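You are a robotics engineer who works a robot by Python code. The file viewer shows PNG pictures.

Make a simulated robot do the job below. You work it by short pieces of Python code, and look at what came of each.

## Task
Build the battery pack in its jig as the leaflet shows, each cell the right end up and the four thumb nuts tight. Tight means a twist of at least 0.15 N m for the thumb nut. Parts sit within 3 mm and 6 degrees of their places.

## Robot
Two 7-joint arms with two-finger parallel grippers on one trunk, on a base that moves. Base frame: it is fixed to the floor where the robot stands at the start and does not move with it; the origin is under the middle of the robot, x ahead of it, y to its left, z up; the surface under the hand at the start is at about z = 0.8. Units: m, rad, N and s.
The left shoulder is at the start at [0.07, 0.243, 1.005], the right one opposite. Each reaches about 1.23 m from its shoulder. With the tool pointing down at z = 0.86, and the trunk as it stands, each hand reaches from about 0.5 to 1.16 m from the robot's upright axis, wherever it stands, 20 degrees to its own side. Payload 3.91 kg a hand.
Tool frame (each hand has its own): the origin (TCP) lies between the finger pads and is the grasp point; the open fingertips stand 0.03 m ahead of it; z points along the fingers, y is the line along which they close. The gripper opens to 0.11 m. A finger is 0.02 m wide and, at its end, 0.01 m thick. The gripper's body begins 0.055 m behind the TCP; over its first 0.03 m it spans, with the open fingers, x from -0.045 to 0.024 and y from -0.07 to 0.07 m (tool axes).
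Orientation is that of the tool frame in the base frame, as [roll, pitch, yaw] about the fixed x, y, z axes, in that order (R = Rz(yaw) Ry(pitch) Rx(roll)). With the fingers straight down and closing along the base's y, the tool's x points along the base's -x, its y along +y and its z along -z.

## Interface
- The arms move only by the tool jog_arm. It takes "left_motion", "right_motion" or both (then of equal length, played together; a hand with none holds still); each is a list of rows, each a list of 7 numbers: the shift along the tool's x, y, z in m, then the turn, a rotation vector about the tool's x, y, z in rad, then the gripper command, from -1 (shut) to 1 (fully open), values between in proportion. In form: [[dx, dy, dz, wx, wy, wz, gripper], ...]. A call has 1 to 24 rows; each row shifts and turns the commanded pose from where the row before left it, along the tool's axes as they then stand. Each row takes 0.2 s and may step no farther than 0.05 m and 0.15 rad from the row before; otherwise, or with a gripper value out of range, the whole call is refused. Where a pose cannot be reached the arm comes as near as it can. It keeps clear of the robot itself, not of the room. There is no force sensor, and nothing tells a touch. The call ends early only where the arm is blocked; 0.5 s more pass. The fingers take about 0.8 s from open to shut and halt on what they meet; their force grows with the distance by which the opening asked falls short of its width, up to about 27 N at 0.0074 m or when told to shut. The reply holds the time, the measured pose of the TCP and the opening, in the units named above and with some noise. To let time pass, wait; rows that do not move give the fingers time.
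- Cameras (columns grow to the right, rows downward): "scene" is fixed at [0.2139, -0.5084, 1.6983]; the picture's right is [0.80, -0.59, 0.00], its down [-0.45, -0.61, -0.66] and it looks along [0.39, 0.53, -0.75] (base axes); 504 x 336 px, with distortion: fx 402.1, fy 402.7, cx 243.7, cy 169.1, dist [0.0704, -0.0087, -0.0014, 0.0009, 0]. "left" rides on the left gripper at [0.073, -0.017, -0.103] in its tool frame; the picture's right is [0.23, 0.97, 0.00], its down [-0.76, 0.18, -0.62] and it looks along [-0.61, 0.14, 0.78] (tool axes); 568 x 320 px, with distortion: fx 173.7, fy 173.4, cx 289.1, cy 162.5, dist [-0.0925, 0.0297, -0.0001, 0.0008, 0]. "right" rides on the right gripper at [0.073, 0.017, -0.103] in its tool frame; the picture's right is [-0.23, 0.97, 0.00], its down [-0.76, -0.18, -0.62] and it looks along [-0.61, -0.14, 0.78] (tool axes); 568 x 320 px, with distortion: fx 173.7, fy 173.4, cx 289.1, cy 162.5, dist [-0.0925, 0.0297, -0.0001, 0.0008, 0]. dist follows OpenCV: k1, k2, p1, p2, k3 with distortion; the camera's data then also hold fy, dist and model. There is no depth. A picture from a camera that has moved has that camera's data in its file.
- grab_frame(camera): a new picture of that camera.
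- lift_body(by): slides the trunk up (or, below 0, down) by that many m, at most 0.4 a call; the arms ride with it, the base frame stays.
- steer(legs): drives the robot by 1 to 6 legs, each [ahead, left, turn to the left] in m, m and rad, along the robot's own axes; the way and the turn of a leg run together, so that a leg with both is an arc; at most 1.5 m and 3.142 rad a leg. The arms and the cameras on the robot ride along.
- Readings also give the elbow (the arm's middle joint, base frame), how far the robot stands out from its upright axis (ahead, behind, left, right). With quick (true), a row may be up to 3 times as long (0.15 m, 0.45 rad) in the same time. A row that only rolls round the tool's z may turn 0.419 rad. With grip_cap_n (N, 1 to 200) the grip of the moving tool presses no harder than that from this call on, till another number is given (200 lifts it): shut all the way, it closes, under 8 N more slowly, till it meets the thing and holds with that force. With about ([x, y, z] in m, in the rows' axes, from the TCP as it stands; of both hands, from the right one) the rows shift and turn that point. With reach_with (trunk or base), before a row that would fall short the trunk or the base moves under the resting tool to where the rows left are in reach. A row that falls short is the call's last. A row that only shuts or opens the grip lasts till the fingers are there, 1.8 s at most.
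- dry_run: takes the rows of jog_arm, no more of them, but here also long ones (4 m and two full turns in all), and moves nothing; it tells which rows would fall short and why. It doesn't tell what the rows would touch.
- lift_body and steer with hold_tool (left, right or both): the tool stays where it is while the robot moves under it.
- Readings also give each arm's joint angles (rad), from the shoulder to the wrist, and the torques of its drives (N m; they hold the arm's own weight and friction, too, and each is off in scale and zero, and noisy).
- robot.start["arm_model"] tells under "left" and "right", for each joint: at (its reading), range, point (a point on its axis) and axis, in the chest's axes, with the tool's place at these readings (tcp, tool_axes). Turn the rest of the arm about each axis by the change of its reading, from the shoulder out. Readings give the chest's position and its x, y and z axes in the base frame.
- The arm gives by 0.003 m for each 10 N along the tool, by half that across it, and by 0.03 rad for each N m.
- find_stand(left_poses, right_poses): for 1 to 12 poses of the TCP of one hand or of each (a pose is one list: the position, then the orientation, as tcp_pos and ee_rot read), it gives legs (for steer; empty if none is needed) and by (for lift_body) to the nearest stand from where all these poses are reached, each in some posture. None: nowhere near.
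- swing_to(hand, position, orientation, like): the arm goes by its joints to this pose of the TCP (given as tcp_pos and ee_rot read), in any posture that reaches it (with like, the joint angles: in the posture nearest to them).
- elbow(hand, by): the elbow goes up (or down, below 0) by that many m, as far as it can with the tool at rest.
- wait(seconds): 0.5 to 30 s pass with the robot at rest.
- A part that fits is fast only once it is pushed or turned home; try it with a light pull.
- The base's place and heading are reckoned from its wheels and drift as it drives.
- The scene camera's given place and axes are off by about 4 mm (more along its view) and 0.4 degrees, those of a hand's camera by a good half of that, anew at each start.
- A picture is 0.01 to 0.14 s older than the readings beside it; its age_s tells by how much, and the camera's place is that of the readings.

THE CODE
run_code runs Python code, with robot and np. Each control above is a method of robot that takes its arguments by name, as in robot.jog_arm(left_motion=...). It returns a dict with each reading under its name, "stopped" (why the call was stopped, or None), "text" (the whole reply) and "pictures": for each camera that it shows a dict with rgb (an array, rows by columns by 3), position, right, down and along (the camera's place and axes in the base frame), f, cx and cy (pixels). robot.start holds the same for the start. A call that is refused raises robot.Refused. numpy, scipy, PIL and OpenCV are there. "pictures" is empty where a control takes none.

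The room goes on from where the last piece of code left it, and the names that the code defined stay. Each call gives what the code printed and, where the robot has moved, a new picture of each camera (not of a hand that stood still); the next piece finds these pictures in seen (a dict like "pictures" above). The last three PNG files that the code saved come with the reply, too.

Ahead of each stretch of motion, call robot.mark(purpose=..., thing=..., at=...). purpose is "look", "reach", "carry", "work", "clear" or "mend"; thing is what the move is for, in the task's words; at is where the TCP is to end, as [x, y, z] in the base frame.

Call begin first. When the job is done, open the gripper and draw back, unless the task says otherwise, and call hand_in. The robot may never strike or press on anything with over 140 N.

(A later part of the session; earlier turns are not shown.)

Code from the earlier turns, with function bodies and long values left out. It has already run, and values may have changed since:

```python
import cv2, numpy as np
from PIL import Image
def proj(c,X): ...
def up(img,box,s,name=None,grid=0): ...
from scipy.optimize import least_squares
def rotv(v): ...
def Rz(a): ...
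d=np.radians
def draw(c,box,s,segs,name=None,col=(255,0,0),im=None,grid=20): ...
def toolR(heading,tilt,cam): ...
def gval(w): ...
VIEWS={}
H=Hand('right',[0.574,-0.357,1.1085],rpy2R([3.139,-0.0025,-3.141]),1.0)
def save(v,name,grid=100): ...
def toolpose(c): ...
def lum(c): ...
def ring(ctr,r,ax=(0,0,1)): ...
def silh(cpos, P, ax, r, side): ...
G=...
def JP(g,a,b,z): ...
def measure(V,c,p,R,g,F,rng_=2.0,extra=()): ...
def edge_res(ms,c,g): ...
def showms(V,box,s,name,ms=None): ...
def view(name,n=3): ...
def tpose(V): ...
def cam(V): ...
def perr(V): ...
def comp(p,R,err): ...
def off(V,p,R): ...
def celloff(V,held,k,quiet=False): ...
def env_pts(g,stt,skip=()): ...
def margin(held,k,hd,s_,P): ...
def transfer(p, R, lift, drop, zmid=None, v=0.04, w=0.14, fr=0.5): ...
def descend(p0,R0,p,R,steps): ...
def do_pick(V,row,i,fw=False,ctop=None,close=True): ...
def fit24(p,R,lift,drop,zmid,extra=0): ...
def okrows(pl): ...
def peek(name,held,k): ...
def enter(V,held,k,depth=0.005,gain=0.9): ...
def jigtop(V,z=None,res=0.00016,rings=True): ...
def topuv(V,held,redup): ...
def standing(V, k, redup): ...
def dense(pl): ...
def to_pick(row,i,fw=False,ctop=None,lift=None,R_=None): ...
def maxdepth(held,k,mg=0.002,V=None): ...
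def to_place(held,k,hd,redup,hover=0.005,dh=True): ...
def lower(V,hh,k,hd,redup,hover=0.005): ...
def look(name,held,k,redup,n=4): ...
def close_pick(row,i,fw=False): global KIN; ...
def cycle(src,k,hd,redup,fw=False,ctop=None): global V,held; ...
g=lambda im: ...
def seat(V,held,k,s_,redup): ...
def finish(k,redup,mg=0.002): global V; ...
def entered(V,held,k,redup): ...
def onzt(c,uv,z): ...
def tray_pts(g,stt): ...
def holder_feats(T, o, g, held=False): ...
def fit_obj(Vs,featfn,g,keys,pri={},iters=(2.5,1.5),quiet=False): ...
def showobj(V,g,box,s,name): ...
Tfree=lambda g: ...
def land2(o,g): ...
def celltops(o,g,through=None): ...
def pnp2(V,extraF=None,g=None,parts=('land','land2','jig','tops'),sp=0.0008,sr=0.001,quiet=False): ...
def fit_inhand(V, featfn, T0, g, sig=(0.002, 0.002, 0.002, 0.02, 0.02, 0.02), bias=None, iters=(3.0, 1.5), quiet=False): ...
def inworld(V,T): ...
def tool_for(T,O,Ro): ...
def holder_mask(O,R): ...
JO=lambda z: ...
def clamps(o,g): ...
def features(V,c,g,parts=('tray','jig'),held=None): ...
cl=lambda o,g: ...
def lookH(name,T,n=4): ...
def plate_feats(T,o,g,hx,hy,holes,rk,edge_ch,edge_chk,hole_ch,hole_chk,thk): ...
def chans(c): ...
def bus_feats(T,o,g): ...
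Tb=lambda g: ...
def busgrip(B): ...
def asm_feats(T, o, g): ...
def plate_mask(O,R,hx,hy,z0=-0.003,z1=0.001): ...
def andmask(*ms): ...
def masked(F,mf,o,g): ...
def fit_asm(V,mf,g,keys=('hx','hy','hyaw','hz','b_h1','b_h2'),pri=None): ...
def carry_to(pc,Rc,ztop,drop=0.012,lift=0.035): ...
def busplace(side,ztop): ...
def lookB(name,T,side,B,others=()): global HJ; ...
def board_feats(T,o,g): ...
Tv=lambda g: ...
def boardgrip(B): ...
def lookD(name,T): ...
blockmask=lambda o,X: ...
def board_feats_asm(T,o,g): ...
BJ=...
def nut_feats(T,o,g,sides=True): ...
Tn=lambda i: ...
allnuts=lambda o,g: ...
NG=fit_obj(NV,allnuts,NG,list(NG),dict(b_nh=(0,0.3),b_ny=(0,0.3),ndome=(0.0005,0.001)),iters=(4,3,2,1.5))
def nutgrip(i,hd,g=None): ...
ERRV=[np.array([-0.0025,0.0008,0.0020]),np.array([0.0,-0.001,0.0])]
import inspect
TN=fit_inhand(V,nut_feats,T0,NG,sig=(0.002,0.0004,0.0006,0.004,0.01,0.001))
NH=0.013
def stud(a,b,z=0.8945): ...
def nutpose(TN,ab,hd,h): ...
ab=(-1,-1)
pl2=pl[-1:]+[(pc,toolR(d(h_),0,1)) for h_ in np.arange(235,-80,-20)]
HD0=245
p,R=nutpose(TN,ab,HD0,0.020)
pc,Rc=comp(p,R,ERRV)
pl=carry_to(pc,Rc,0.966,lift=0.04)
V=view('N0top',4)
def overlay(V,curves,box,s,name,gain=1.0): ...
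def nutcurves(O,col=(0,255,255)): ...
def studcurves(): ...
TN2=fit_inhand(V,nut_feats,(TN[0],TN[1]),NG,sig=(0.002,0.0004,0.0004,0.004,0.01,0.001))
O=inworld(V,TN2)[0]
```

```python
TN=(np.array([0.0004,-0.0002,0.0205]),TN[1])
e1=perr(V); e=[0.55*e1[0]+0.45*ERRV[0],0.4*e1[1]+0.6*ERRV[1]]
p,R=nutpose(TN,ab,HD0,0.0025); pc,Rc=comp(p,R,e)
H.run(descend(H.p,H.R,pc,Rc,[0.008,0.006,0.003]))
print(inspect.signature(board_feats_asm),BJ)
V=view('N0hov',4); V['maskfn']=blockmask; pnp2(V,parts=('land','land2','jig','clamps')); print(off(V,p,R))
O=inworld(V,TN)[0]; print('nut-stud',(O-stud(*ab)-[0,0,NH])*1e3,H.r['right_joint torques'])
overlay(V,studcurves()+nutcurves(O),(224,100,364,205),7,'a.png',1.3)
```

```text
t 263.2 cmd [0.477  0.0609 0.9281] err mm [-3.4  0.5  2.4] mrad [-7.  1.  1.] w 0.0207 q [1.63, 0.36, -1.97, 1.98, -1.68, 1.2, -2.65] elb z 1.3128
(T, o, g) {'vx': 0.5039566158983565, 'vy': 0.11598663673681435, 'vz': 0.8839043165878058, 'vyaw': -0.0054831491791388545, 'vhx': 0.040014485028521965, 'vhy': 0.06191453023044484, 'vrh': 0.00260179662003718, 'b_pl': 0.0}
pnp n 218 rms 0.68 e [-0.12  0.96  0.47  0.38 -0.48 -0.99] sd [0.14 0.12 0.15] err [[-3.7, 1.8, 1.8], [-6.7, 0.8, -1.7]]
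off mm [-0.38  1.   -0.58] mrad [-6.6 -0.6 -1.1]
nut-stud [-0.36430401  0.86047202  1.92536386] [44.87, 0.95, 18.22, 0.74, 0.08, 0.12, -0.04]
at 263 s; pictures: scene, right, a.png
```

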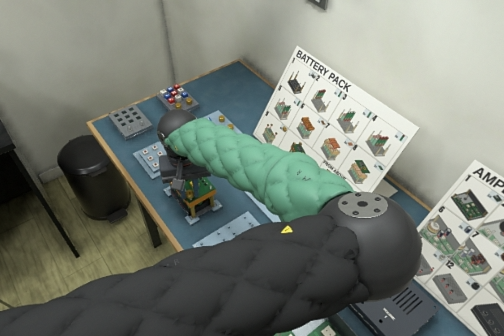

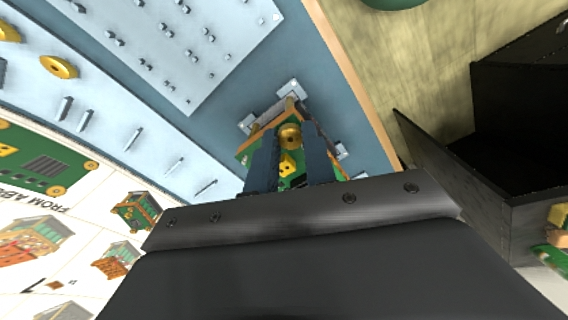

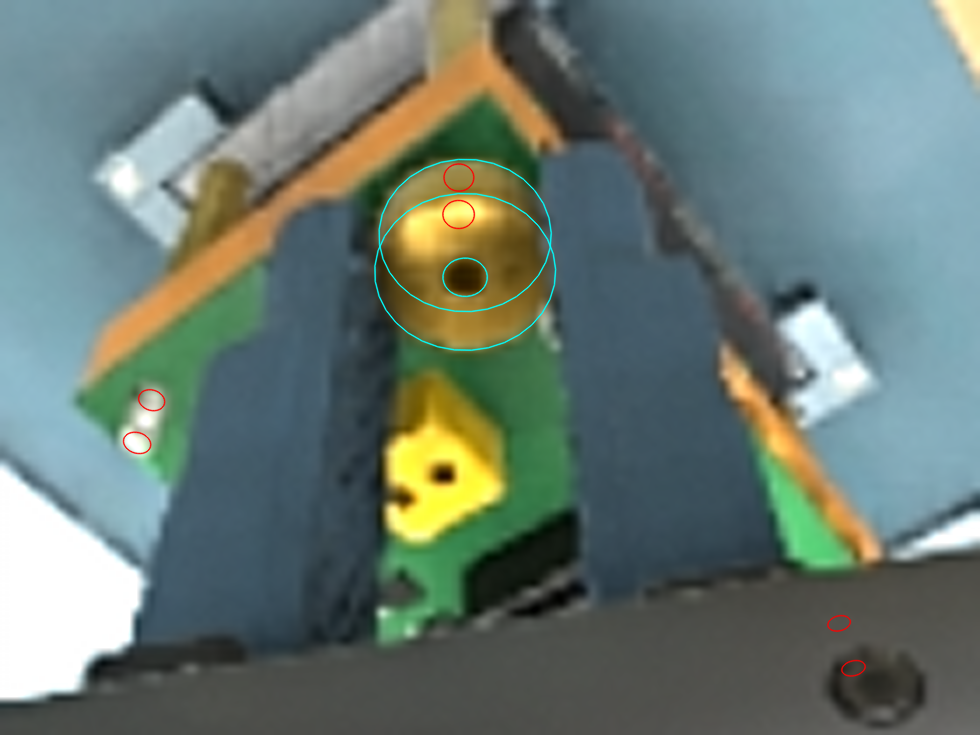

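```python
def studfeats(o,g,skip=()):
    F=[]; ez=np.array([0,0,1.])
    for a in (1,-1):
        for b in (1,-1):
            if (a,b) in skip: continue
            for side in (1,-1):
                def fn(g,o,a=a,b=b,side=side):
                    P=np.array([stud(a,b,z) for z in np.linspace(0.8865,0.8935,4)]); X,N=silh(o,P,ez,0.002,side); return X,np.tile(ez,(4,1)),N
                F.append(dict(fn=fn,ch='R',sign=-1,bias=None,own=None,chk=lambda i,o:(i-o>40),sd=0.5,span=1.5))
    return F
DONE=[]
def packF(o,g): return board_feats_asm(Tv,o,g)
def ppack(V,quiet=False):
    V['maskfn']=blockmask; pnp2(V,packF,BJ,parts=('land','land2','jig','clamps'),quiet=quiet)
for nm in ('N0top','N0hov'):
    W=VIEWS[nm]; ppack(W); O=inworld(W,TN)[0]; print('nut-stud',(O-stud(*ab)-[0,0,NH])*1e3, 'enc',(inworld({'x':0} and W,TN)[0]-O), (toolpose(W)[0]-tpose(W)[0])*1e3)
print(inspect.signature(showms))
showms(V,(0,0,568,320),2.5,'a.png') if False else None
```

```text
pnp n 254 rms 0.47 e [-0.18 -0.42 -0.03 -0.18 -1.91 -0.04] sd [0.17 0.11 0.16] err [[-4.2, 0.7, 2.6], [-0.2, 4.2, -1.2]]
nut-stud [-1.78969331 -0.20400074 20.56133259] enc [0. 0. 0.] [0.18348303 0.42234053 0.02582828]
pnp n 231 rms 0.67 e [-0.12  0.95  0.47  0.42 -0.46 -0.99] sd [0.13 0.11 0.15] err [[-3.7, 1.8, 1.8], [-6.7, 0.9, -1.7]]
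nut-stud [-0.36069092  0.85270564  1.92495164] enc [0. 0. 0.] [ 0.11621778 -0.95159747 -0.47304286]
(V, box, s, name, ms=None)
at 263 s; pictures: none, as the robot has not moved
```

```python
showms(V,(0,0,400,220),3.5,'a.png')
c=cam(V); 
for m in V['ms']:
    pass
print(type(V['ms']),len(V['ms']), type(V['ms'][0]))
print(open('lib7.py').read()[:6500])
```

```text
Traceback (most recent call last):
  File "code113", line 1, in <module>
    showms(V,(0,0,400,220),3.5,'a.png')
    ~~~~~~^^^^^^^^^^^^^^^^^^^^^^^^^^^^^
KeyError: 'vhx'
at 263 s; pictures: none, as the robot has not moved
```

```python
showobj(V,BJ,(0,0,400,220),3,'a.png')
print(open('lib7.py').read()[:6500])
```

```text
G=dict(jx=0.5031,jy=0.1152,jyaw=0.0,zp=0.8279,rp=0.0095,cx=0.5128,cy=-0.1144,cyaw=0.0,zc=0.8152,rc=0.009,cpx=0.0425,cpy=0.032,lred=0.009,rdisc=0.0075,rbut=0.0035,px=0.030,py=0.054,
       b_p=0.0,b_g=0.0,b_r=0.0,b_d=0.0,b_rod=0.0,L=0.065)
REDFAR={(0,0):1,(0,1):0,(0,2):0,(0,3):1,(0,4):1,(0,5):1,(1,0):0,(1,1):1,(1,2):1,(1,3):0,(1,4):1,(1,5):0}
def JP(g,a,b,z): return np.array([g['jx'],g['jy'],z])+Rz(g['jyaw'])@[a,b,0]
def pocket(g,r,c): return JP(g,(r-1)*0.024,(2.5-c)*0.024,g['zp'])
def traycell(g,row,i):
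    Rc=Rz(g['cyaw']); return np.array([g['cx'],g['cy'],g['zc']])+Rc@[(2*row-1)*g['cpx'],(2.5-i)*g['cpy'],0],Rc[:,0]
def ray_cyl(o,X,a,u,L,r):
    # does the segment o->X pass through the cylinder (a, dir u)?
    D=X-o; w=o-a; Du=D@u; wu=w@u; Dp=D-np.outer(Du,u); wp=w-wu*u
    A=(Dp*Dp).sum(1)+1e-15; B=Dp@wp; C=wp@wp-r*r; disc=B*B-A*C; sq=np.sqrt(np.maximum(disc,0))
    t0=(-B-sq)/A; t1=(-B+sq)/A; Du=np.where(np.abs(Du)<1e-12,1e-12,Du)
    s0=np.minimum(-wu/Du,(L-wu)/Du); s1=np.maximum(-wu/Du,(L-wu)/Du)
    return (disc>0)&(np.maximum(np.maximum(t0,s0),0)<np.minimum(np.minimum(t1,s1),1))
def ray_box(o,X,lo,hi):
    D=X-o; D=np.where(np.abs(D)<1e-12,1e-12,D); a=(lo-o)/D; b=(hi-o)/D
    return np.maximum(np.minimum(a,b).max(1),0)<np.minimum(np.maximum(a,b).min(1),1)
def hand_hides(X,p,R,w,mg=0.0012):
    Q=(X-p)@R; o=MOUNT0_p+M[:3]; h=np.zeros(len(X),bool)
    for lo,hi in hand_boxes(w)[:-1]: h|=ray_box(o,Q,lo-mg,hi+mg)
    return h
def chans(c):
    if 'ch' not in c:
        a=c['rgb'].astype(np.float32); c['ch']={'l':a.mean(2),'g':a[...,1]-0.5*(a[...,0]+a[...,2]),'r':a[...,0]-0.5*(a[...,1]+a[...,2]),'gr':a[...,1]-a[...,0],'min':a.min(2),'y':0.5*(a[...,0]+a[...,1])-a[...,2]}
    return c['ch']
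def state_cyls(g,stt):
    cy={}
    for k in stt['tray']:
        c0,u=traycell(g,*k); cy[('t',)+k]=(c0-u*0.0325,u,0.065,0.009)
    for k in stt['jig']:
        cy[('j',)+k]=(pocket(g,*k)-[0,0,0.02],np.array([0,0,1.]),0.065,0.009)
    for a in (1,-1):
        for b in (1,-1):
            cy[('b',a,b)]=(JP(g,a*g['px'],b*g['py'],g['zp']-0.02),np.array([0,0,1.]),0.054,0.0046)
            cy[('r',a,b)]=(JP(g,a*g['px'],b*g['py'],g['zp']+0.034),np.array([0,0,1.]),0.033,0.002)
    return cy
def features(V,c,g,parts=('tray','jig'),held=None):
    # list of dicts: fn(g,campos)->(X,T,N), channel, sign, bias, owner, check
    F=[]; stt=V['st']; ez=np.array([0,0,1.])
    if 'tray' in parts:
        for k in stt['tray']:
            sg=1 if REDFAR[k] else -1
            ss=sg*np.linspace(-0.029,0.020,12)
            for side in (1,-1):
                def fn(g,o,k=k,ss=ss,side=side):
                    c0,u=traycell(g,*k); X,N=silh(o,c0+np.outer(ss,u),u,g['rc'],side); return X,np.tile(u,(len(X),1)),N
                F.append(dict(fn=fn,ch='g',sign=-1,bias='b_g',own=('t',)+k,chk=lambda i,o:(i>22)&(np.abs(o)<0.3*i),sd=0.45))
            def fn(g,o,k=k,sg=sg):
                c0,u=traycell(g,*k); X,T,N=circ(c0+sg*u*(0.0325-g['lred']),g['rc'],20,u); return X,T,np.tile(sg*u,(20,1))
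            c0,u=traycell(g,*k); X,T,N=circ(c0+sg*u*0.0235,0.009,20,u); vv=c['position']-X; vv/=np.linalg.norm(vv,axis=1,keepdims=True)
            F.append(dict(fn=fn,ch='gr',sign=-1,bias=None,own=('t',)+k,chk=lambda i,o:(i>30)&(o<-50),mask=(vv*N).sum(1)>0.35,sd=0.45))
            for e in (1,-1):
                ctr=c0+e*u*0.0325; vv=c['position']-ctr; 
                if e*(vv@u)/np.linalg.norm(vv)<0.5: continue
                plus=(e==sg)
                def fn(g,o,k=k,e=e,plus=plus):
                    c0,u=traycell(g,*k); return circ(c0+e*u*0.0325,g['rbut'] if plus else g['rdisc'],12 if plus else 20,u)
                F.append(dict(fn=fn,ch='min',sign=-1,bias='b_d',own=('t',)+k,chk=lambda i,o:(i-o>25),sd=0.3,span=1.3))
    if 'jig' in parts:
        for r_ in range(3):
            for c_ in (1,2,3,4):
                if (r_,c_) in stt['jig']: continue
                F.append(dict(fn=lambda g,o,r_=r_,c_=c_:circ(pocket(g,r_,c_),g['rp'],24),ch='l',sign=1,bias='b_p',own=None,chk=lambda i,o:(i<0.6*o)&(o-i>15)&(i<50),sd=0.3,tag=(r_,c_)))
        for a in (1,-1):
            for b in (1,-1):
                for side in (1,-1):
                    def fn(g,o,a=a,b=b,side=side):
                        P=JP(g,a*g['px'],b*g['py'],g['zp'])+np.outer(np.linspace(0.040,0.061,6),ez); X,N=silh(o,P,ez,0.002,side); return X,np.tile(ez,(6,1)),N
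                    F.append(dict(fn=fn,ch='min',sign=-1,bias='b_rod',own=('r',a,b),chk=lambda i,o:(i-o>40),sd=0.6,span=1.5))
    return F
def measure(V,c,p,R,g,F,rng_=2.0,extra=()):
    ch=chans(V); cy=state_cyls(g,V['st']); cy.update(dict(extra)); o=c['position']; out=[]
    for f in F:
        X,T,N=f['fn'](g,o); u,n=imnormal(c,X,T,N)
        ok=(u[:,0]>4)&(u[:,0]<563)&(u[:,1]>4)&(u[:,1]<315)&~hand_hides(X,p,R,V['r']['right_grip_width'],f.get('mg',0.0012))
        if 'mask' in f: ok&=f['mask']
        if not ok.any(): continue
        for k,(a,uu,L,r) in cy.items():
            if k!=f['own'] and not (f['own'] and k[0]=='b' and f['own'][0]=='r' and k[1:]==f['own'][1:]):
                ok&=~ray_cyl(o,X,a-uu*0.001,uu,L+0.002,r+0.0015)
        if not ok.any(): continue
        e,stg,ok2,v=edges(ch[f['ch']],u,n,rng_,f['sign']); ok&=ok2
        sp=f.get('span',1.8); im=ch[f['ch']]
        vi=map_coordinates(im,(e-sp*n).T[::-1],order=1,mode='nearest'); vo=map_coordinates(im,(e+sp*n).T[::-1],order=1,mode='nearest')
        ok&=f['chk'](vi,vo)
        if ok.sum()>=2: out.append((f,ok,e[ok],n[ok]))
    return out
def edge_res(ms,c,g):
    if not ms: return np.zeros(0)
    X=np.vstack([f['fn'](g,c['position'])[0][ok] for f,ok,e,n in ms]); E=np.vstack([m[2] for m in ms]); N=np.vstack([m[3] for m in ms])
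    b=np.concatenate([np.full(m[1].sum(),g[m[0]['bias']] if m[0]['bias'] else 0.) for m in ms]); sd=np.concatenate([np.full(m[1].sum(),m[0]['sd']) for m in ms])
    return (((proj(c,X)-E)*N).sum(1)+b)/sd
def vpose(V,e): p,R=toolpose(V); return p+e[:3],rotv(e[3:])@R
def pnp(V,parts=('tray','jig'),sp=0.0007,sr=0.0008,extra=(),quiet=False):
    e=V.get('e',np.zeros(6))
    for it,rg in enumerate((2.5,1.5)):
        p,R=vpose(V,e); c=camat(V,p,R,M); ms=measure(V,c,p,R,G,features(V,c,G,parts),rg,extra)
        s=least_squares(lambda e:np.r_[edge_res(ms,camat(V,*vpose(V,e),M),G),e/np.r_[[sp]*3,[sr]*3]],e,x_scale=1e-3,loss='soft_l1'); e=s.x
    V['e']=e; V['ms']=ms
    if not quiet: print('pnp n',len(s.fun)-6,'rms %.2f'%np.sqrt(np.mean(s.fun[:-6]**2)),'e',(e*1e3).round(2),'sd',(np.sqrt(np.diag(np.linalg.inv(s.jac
at 263 s; pictures: a.png
```

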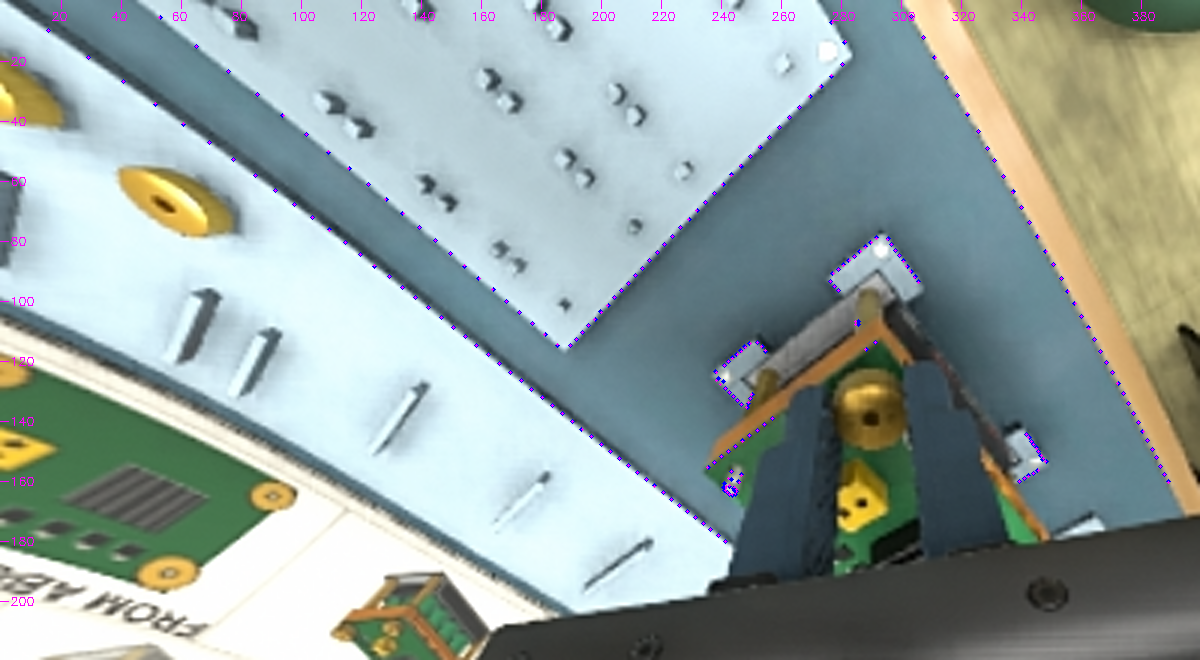

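```python
def nutlook(name,TN,ab,fit=True,n=4,img='a.png'):
    V=view(name,n); ppack(V)
    T=fit_inhand(V,nut_feats,(TN[0],TN[1]),NG,sig=(0.0006,0.0004,0.001,0.004,0.01,0.001),quiet=True) if fit else TN
    O=inworld(V,T)[0]; V['O']=O
    print('inhand',(T[0]*1e3).round(2),'nut bottom - stud tip',((O-stud(*ab)-[0,0,NH])*1e3).round(2),'tq',V['r']['right_joint torques'])
    if img: overlay(V,studcurves()+nutcurves(O),(224,100,364,205),7,img,1.3)
    return V,T
a=H.p+[0.0003,-0.0006,-0.0012]
H.run([(a,H.R)]+descend(a,H.R,a-[0,0,0.0028],H.R,[1,1]))
V,T=nutlook('N0in',TN,ab)
```

```text
t 264.1 cmd [0.4773 0.0603 0.9241] err mm [-3.4  2.5  1.9] mrad [-7.  1.  1.] w 0.0207 q [1.63, 0.36, -1.98, 1.98, -1.69, 1.2, -2.65] elb z 1.3086
pnp n 231 rms 0.63 e [-0.43 -0.24  0.19 -0.09 -1.29 -1.36] sd [0.16 0.1  0.15] err [[-3.7, 1.7, 2.8], [-6.1, 0.3, -2.0]]
inhand [ 0.8  -0.18 19.7 ] nut bottom - stud tip [-0.17 -0.22 -0.28] tq [44.42, -0.12, 17.79, 0.47, 0.15, 0.05, -0.06]
at 264 s; pictures: scene, right, a.png
```

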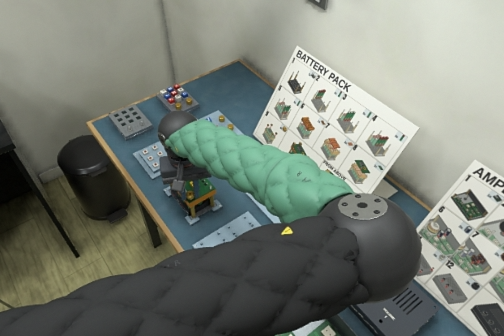

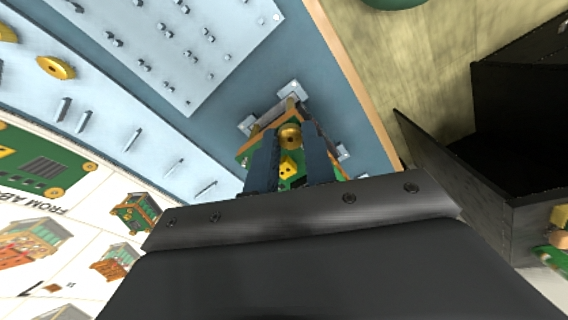

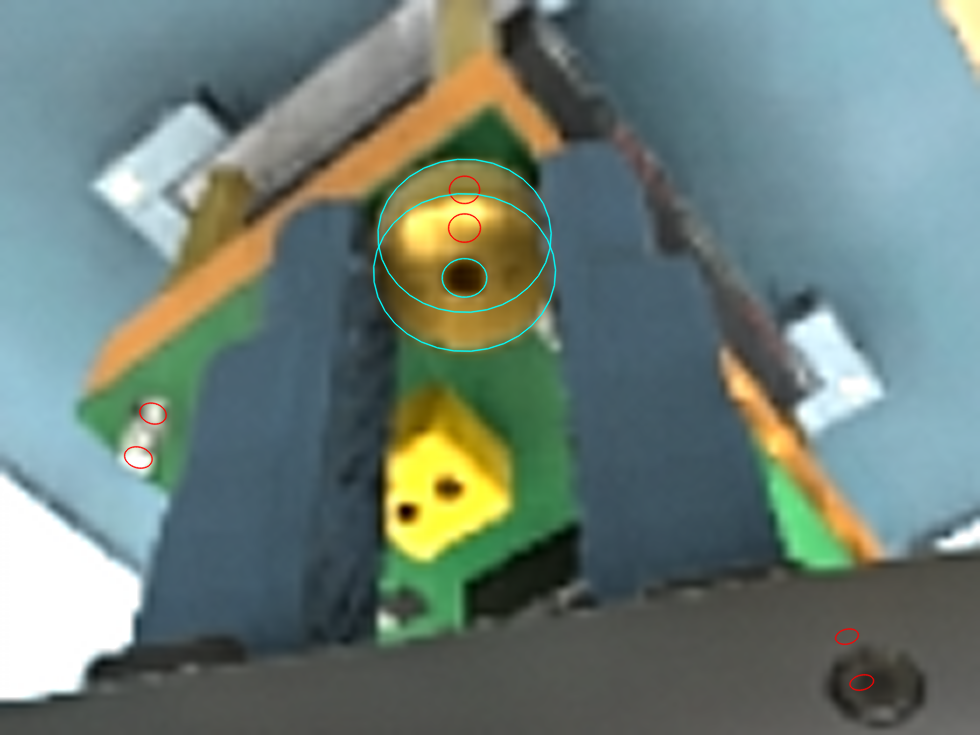

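```python
H.run(descend(H.p,H.R,H.p-[0,0,0.0025],H.R,[1,1]))
V,T=nutlook('N0in2',TN,ab)
```

```text
t 264.7 cmd [0.4773 0.0603 0.9216] err mm [-3.3  1.6  2.5] mrad [-7.  1.  1.] w 0.0207 q [1.62, 0.36, -1.98, 1.98, -1.69, 1.2, -2.65] elb z 1.3086
pnp n 217 rms 0.45 e [-0.37  0.39 -0.06 -0.07  0.22 -0.62] sd [0.13 0.1  0.15] err [[-3.6, 1.6, 2.4], [-6.2, 1.7, -1.9]]
inhand [ 0.59 -0.2  19.97] nut bottom - stud tip [-0.   -0.08 -3.46] tq [45.31, 0.89, 17.96, 0.88, 0.1, 0.1, 0.02]
at 265 s; pictures: scene, right, a.png
```

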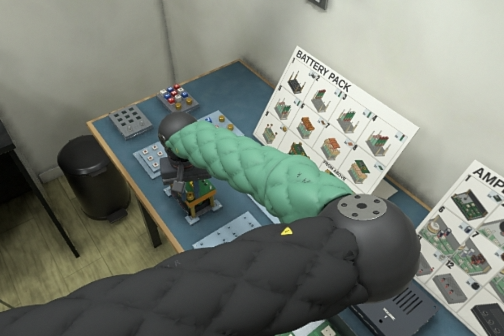

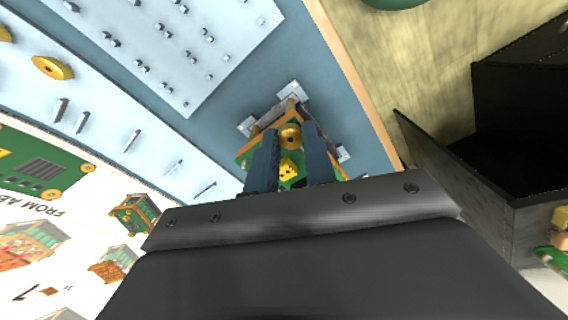

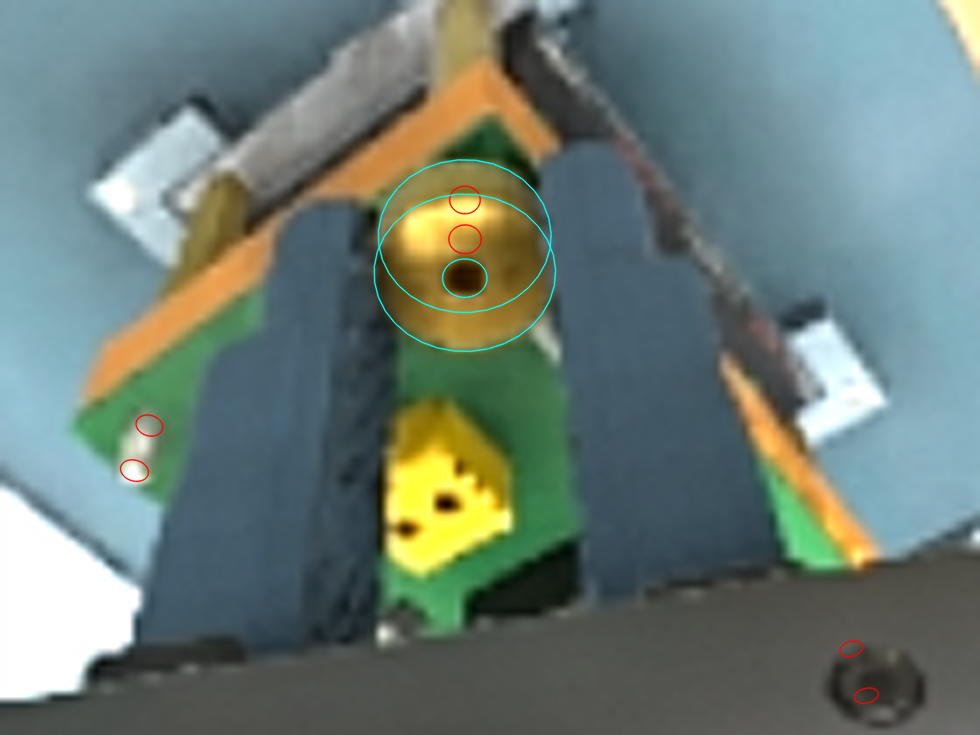

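```python
H.run(descend(H.p,H.R,H.p-[0,0,0.004],H.R,[1,1,1]))
V,T=nutlook('N0in3',TN,ab)
```

```text
t 265.6 cmd [0.4773 0.0603 0.9176] err mm [-4.5  1.4  2.8] mrad [-7.  2. -1.] w 0.0202 q [1.62, 0.36, -1.98, 1.97, -1.7, 1.2, -2.65] elb z 1.3064
pnp n 214 rms 0.50 e [ 0.49  0.31  0.78 -0.21  0.2   0.08] sd [0.13 0.1  0.15] err [[-3.7, 1.4, 2.9], [-6.5, 3.0, -3.0]]
inhand [ 0.4  -0.21 19.65] nut bottom - stud tip [-0.1  -0.14 -6.58] tq [45.31, 0.13, 18.44, -0.52, -0.34, 0.07, -0.05]
at 266 s; pictures: scene, right, a.png
```

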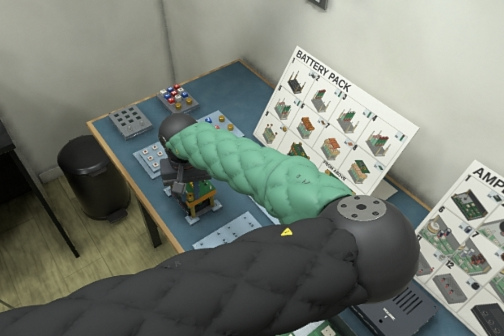

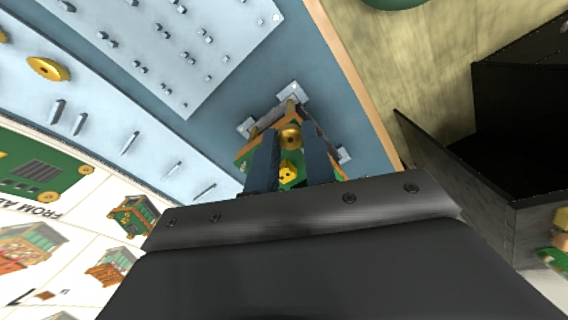

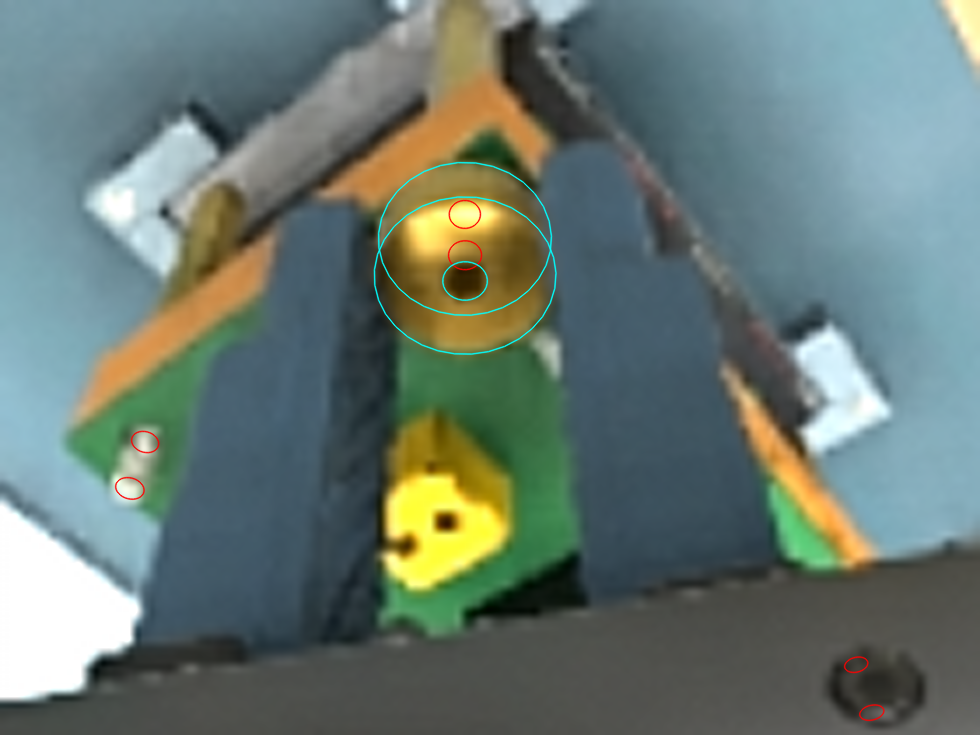

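```python
H.run(descend(H.p,H.R,H.p-[0,0,0.0015],H.R,[1]))
V,T=nutlook('N0in4',TN,ab)
for nm in ['N0grip','N0top','N0hov','N0in','N0in2','N0in3','N0in4']:
    W=VIEWS[nm]; t=fit_inhand(W,nut_feats,TN,NG,sig=(0.00005,0.0004,0.002,0.001,0.001,0.001),quiet=True); print(nm,(t[0]*1e3).round(2),tpose(W)[0].round(4),W['r']['right_grip_width'])
```

```text
t 265.9 cmd [0.4773 0.0603 0.9161] err mm [-4.5  1.4  4.3] mrad [-7.  2. -1.] w 0.0201 q [1.62, 0.36, -1.98, 1.97, -1.7, 1.2, -2.65] elb z 1.3064
pnp n 214 rms 0.50 e [ 0.45  0.27  0.91 -0.15  0.03 -0.26] sd [0.13 0.1  0.15] err [[-3.8, 1.3, 4.5], [-6.4, 2.7, -3.3]]
inhand [ 0.4  -0.27 19.68] nut bottom - stud tip [-0.07 -0.2  -6.52] tq [42.99, 0.0, 16.78, -0.99, -0.24, 0.06, -0.11]
N0grip [ 0.4  -0.15 20.22] [ 0.6603 -0.1008  0.8384] 0.0207
N0top [ 0.41 -0.26 20.47] [0.4719 0.0615 0.9486] 0.0207
N0hov [ 0.41 -0.26 20.38] [0.4732 0.0627 0.9299] 0.0207
N0in [ 0.41 -0.26 20.33] [0.4736 0.0619 0.9269] 0.0207
N0in2 [ 0.4  -0.23 20.27] [0.4737 0.0619 0.924 ] 0.0207
N0in3 [ 0.4  -0.2  19.62] [0.4735 0.0617 0.9206] 0.0202
N0in4 [ 0.4  -0.27 19.64] [0.4735 0.0616 0.9207] 0.0201
at 266 s; pictures: scene, a.png
```

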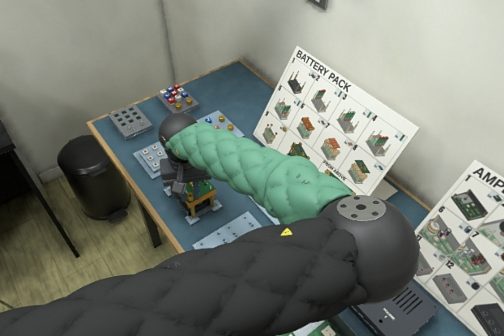

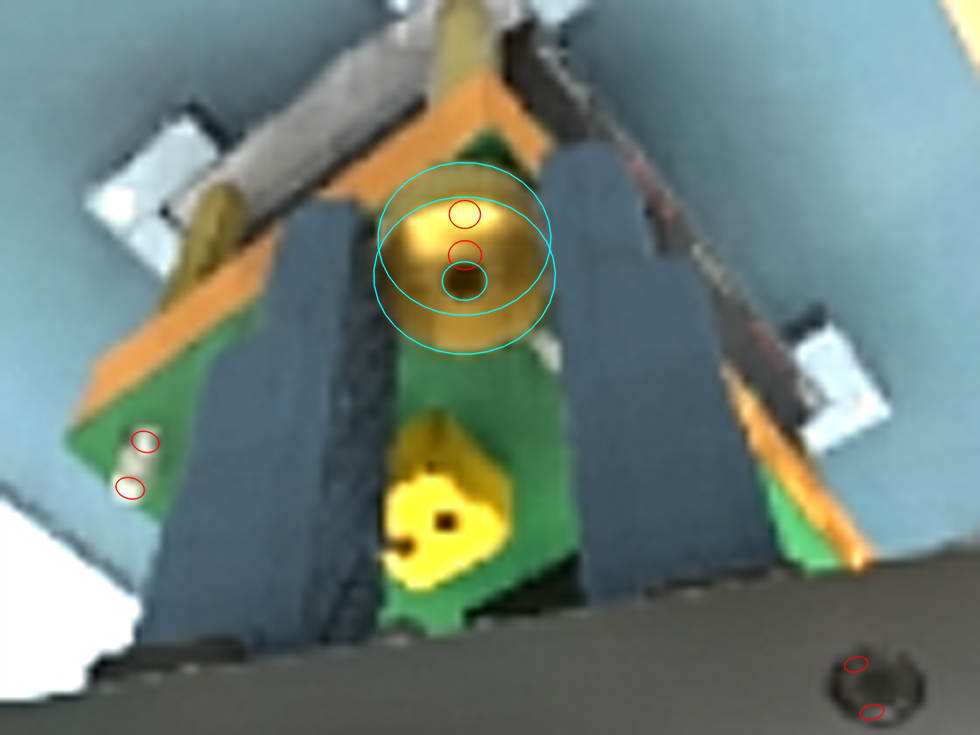

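```python
def hd_of(R): return np.degrees(np.arctan2(R[1,0],R[0,0]))
def rollposes(p,R,ang,step=0.41,dz=0.0,ease=True):
    n=int(np.ceil(abs(ang)/step+(0.8 if ease and abs(ang)>1 else 0))); w=np.ones(n)
    if ease and abs(ang)>1: w[0]=0.6; w[-1]=0.6
    u=np.cumsum(w)/w.sum()
    return [(p+[0,0,dz*t],Rz(-ang*t)@R) for t in u]
def roll(ang,g=None,step=0.41,show=True,**kw):
    # pure roll about the tool's z
    n=int(np.ceil(abs(ang)/step+(0.8 if abs(ang)>1 else 0))); w=np.ones(n)
    if abs(ang)>1: w[0]=0.6; w[-1]=0.6
    u=np.cumsum(w)/w.sum(); g=H.g if g is None else g
    rows=[[0,0,0,0,0,float(ang*a),float(g)] for a in w/w.sum()]
    r=robot.jog_arm(right_motion=rows,**kw); H.R=H.R@rotv([0,0,ang]); H.g=g; H.r=r
    if r['stopped']: print('STOPPED',r['text']); raise RuntimeError('stopped')
    if show: H.show()
    return r
print((H.R[:,2]*1e3).round(1), (tpose(V)[1][:,2]*1e3).round(1))
robot.mark(purpose='work',thing='thumb nut 1',at=list(stud(*ab,0.918)))
roll(d(155))
TN=(np.array([0.0004,-0.00025,0.0196]),TN[1])
V,T=nutlook('N0t1',TN,ab)
```

```text
[ 1.4e+00  2.0e-01 -1.0e+03] [   -1.3    -6.2 -1000. ]
t 267.9 cmd [0.4773 0.0603 0.9161] err mm [-3.6  2.2  2.2] mrad [-7. -3. -2.] w 0.0196 q [1.5, 0.4, -1.84, 1.98, -1.77, 1.33, 0.04] elb z 1.2488
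pnp n 129 rms 0.72 e [-1.02 -0.59  0.48 -2.26 -0.87 -0.3 ] sd [0.09 0.18 0.13] err [[-3.6, 0.9, 3.2], [-8.5, -4.9, -3.0]]
inhand [ 0.94 -0.22 19.35] nut bottom - stud tip [-0.08  0.77 -7.5 ] tq [41.55, 0.02, 16.79, 1.47, -0.04, -0.42, -0.02]
at 268 s; pictures: scene, right, a.png
```

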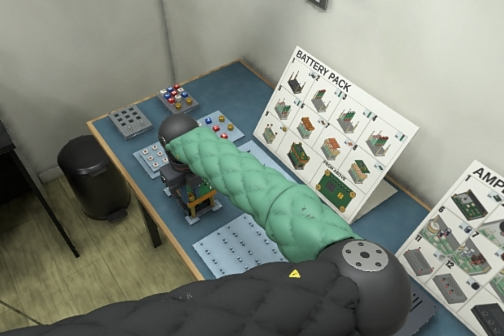

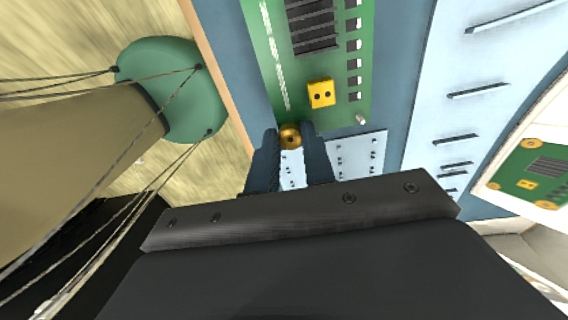

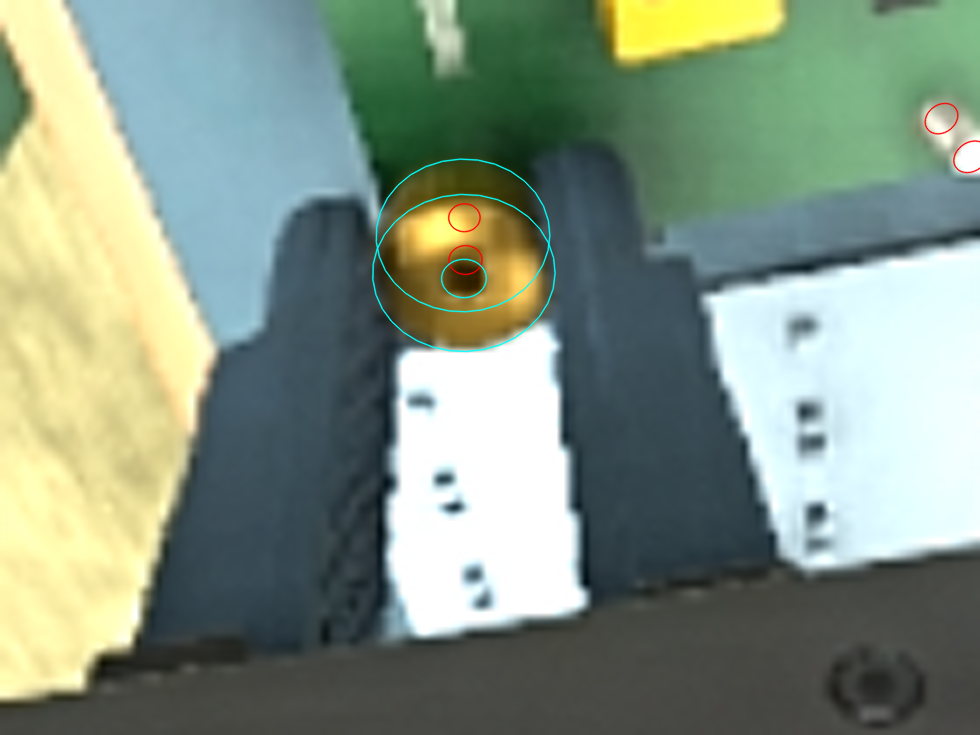

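```python
def nutz(V,ab,z0=0.899,quiet=False):
    s=stud(*ab); Tz=lambda g:(np.array([s[0]+g['qx'],s[1]+g['qy'],g['qz']]),np.eye(3))
    g=dict(NG); g.update(qx=0.,qy=0.,qz=z0); st0=V['st']; c=cam(V); p,R=tpose(V); gg={**G,**g}
    # lateral freedom only across the line of sight
    l=np.cross([0,0,1.],c['position']-s); l/=np.linalg.norm(l)
    def upd(z): o=dict(gg); o.update(qx=z[1]*l[0],qy=z[1]*l[1],qz=z[0]); return o
    z=np.array([z0,0.])
    for rg in (3.0,1.5):
        g2=upd(z); F=nut_feats(Tz,c['position'],g2)
        for f in F: f['own']=('r',)+tuple(ab)
        ms=measure(V,c,p,R,g2,F,rg)
        z=least_squares(lambda z:np.r_[edge_res(ms,c,upd(z)),z[1]/0.0007],z,x_scale=1e-3,loss='soft_l1').x
    if not quiet: print('nut top z %.4f lateral %.2f mm n %d tcp z %.4f'%(z[0],z[1]*1e3,sum(m[1].sum() for m in ms),p[2]))
    return z[0]
for nm in ['N0in2','N0in3','N0in4','N0t1']: nutz(VIEWS[nm],ab,0.901)
showobj(VIEWS['N0t1'],BJ,(150,0,568,220),2.5,'a.png')
```

```text
nut top z 0.9039 lateral 0.05 mm n 23 tcp z 0.9240
nut top z 0.9007 lateral 0.07 mm n 20 tcp z 0.9206
nut top z 0.9007 lateral 0.06 mm n 20 tcp z 0.9207
nut top z 0.8989 lateral 0.16 mm n 25 tcp z 0.9194
at 268 s; pictures: a.png
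```

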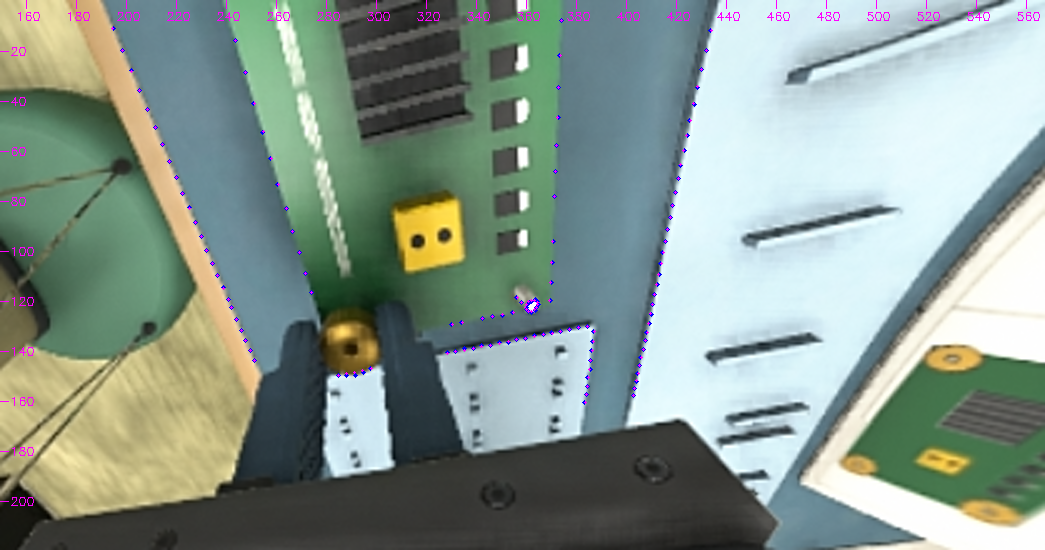

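```python
r=robot.grab_frame(camera='scene'); print([k for k in r.keys()])
def tq(n=6):
    out=[H.r['right_joint torques']]
    for i in range(n):
        r=robot.grab_frame(camera='scene')
        if 'right_joint torques' in r: out.append(r['right_joint torques'])
    return np.mean(out,0).round(2),np.std(out,0).round(2),len(out)
print(tq())
def roll(ang,g=None,step=0.41,dz=0.0,show=True,**kw):
    n=int(np.ceil(abs(ang)/step+(0.8 if abs(ang)>1 else 0))); w=np.ones(n)
    if abs(ang)>1: w[0]=0.6; w[-1]=0.6
    w/=w.sum(); g=H.g if g is None else g
    rows=[[0,0,float(-dz*a),0,0,float(ang*a),float(g)] for a in w]
    r=robot.jog_arm(right_motion=rows,**kw); H.p=H.p-dz*H.R[:,2]; H.R=H.R@rotv([0,0,ang]); H.g=g; H.r=r
    if r['stopped']: print('STOPPED',r['text']); raise RuntimeError('stopped')
    if show: H.show()
    return r
try:
    roll(0.8,dz=-0.0003,grip_cap_n=15)
except robot.Refused as e:
    print('refused',e); roll(0.8,grip_cap_n=15)
print(tq())
```

```text
['stopped', 'text', 'taken', 'pictures']
(array([ 4.155e+01,  2.000e-02,  1.679e+01,  1.470e+00, -4.000e-02,
       -4.200e-01, -2.000e-02]), array([0., 0., 0., 0., 0., 0., 0.]), 1)
t 268.8 cmd [0.4773 0.0603 0.9158] err mm [-3.8  2.4  2.4] mrad [-6. -0. -2.] w 0.0197 q [1.45, 0.41, -1.79, 1.97, -1.79, 1.38, 0.83] elb z 1.2249
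(array([42.51, -2.12, 18.6 ,  0.81, -0.56, -0.88, -0.07]), array([0., 0., 0., 0., 0., 0., 0.]), 1)
at 269 s; pictures: scene, right
```

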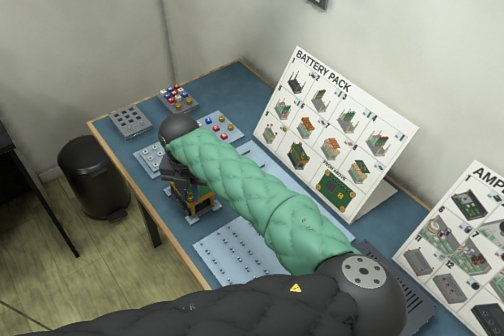

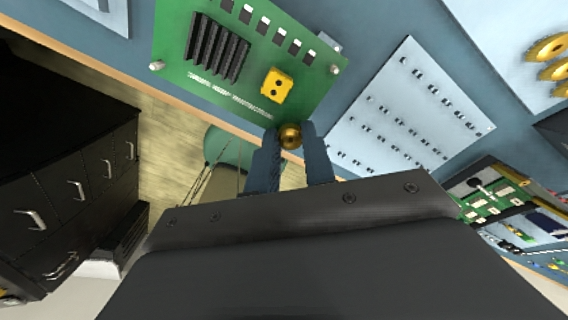

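```python
def chk(name,ab,n=3):
    V=view(name,n); ppack(V); V['nz']=nutz(V,ab,0.899); print('hd %.0f tcp-stud'%hd_of(H.R),((tpose(V)[0]-stud(*ab))[:2]*1e3).round(1),'tq',H.r['right_joint torques'],H.r["right joints allow a turn about the tool's z of"]); return V
V=chk('N0t2',ab)
roll(0.8,dz=-0.0002)
V=chk('N0t3',ab)
```

```text
pnp n 227 rms 0.71 e [-0.25 -0.38  0.54 -0.84  0.89 -0.38] sd [0.07 0.07 0.08] err [[-3.5, 0.8, 3.7], [-7.3, 0.1, -3.7]]
nut top z 0.8990 lateral -0.22 mm n 20 tcp z 0.9195
hd 44 tcp-stud [ 0.1 -0.1] tq [42.51, -2.12, 18.6, 0.81, -0.56, -0.88, -0.07] [2.269, -3.84]
t 269.7 cmd [0.4773 0.0603 0.9156] err mm [-3.9  2.6  2.4] mrad [-4. -0. -4.] w 0.0197 q [1.4, 0.43, -1.74, 1.97, -1.82, 1.42, 1.62] elb z 1.2046
pnp n 372 rms 0.77 e [ 0.35 -0.46  1.02  0.34 -0.06 -1.17] sd [0.07 0.06 0.09] err [[-3.7, 0.7, 4.1], [-3.8, -2.2, -7.1]]
nut top z 0.8989 lateral -0.07 mm n 17 tcp z 0.9197
hd -2 tcp-stud [-0.1 -0.3] tq [42.57, -0.12, 17.0, 1.74, -0.19, 0.02, -0.03] [1.396, -4.538]
at 270 s; pictures: scene, right
```

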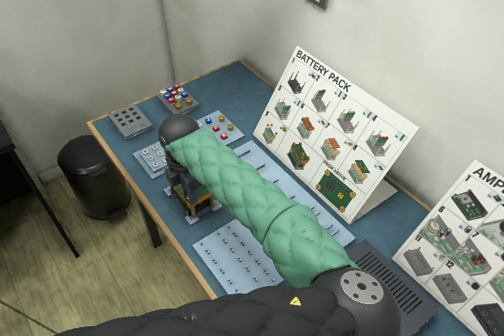

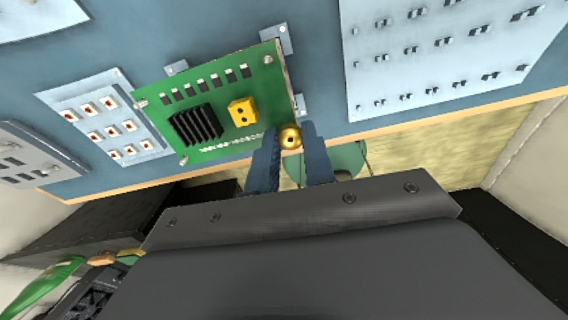

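```python
roll(1.22)
V=chk('N0t4',ab)
overlay(V,studcurves()+nutcurves(np.r_[stud(*ab)[:2],V['nz']]),(224,100,364,205),7,'a.png',1.2)
```

```text
t 271.0 cmd [0.4773 0.0603 0.9156] err mm [-4.6  2.   2.3] mrad [-3. -1. -0.] w 0.0197 q [1.31, 0.44, -1.64, 1.98, -1.87, 1.5, 2.81] elb z 1.1627
pnp n 243 rms 0.76 e [-0.18 -0.17  0.42 -0.18 -2.29  1.33] sd [0.1  0.09 0.12] err [[-4.1, 1.2, 3.6], [-3.9, -3.0, 0.4]]
nut top z 0.8995 lateral 0.01 mm n 20 tcp z 0.9193
hd -72 tcp-stud [-0.5  0.2] tq [40.86, 1.1, 16.84, 4.96, 0.4, 0.28, -0.01] [0.175, -5.76]
at 271 s; pictures: scene, right, a.png
```

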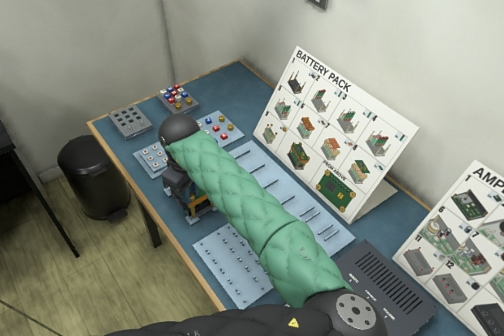

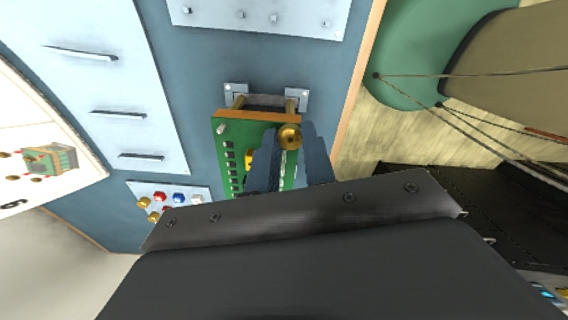

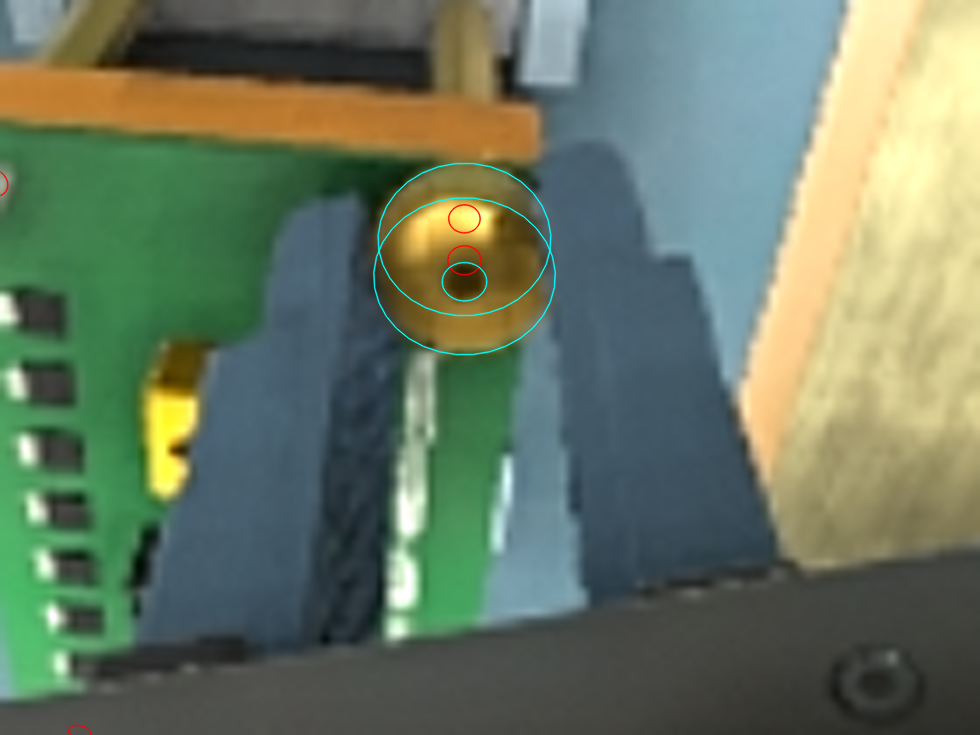

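```python
def rollrows(ang,g,step=0.41,dz=0.0,e0=0.6,e1=0.6):
    n=int(np.ceil(abs(ang)/step+(2-e0-e1 if abs(ang)>1 else 0))); w=np.ones(n)
    if abs(ang)>1: w[0]=e0; w[-1]=e1
    w/=w.sum(); return [[0,0,float(-dz*a),0,0,float(ang*a),float(g)] for a in w]
def rows_run(rows,show=True,**kw):
    r=robot.jog_arm(right_motion=rows,**kw)
    for w in rows: H.p=H.p+H.R@np.array(w[:3]); H.R=H.R@rotv(w[3:6]); H.g=w[6]
    H.r=r
    if r['stopped']: print('STOPPED',r['text']); raise RuntimeError('stopped')
    if show: H.show()
    return r
Z=lambda g:[[0,0,0,0,0,0,float(g)]]
go_=gval(0.028)
rows_run(Z(go_)+rollrows(-5.55,go_))
V=chk('N0b1',ab)
overlay(V,studcurves()+nutcurves(np.r_[stud(*ab)[:2],V['nz']]),(224,100,364,205),7,'a.png',1.2)
```

```text
t 275.2 cmd [0.4773 0.0603 0.9156] err mm [-3.5  1.3  1.7] mrad [-2.  5.  2.] w 0.0276 q [1.62, 0.37, -1.98, 1.97, -1.7, 1.19, -2.68] elb z 1.2983
pnp n 204 rms 0.50 e [ 0.09  0.41  0.97  0.07  0.58 -0.78] sd [0.14 0.11 0.16] err [[-3.5, 1.2, 2.6], [-0.9, 4.5, 1.8]]
nut top z 0.8998 lateral 0.36 mm n 31 tcp z 0.9182
hd -114 tcp-stud [0.2 0.3] tq [45.46, 0.31, 18.08, 0.61, 0.23, 0.26, 0.05] [5.76, -0.175]
at 275 s; pictures: scene, right, a.png
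```

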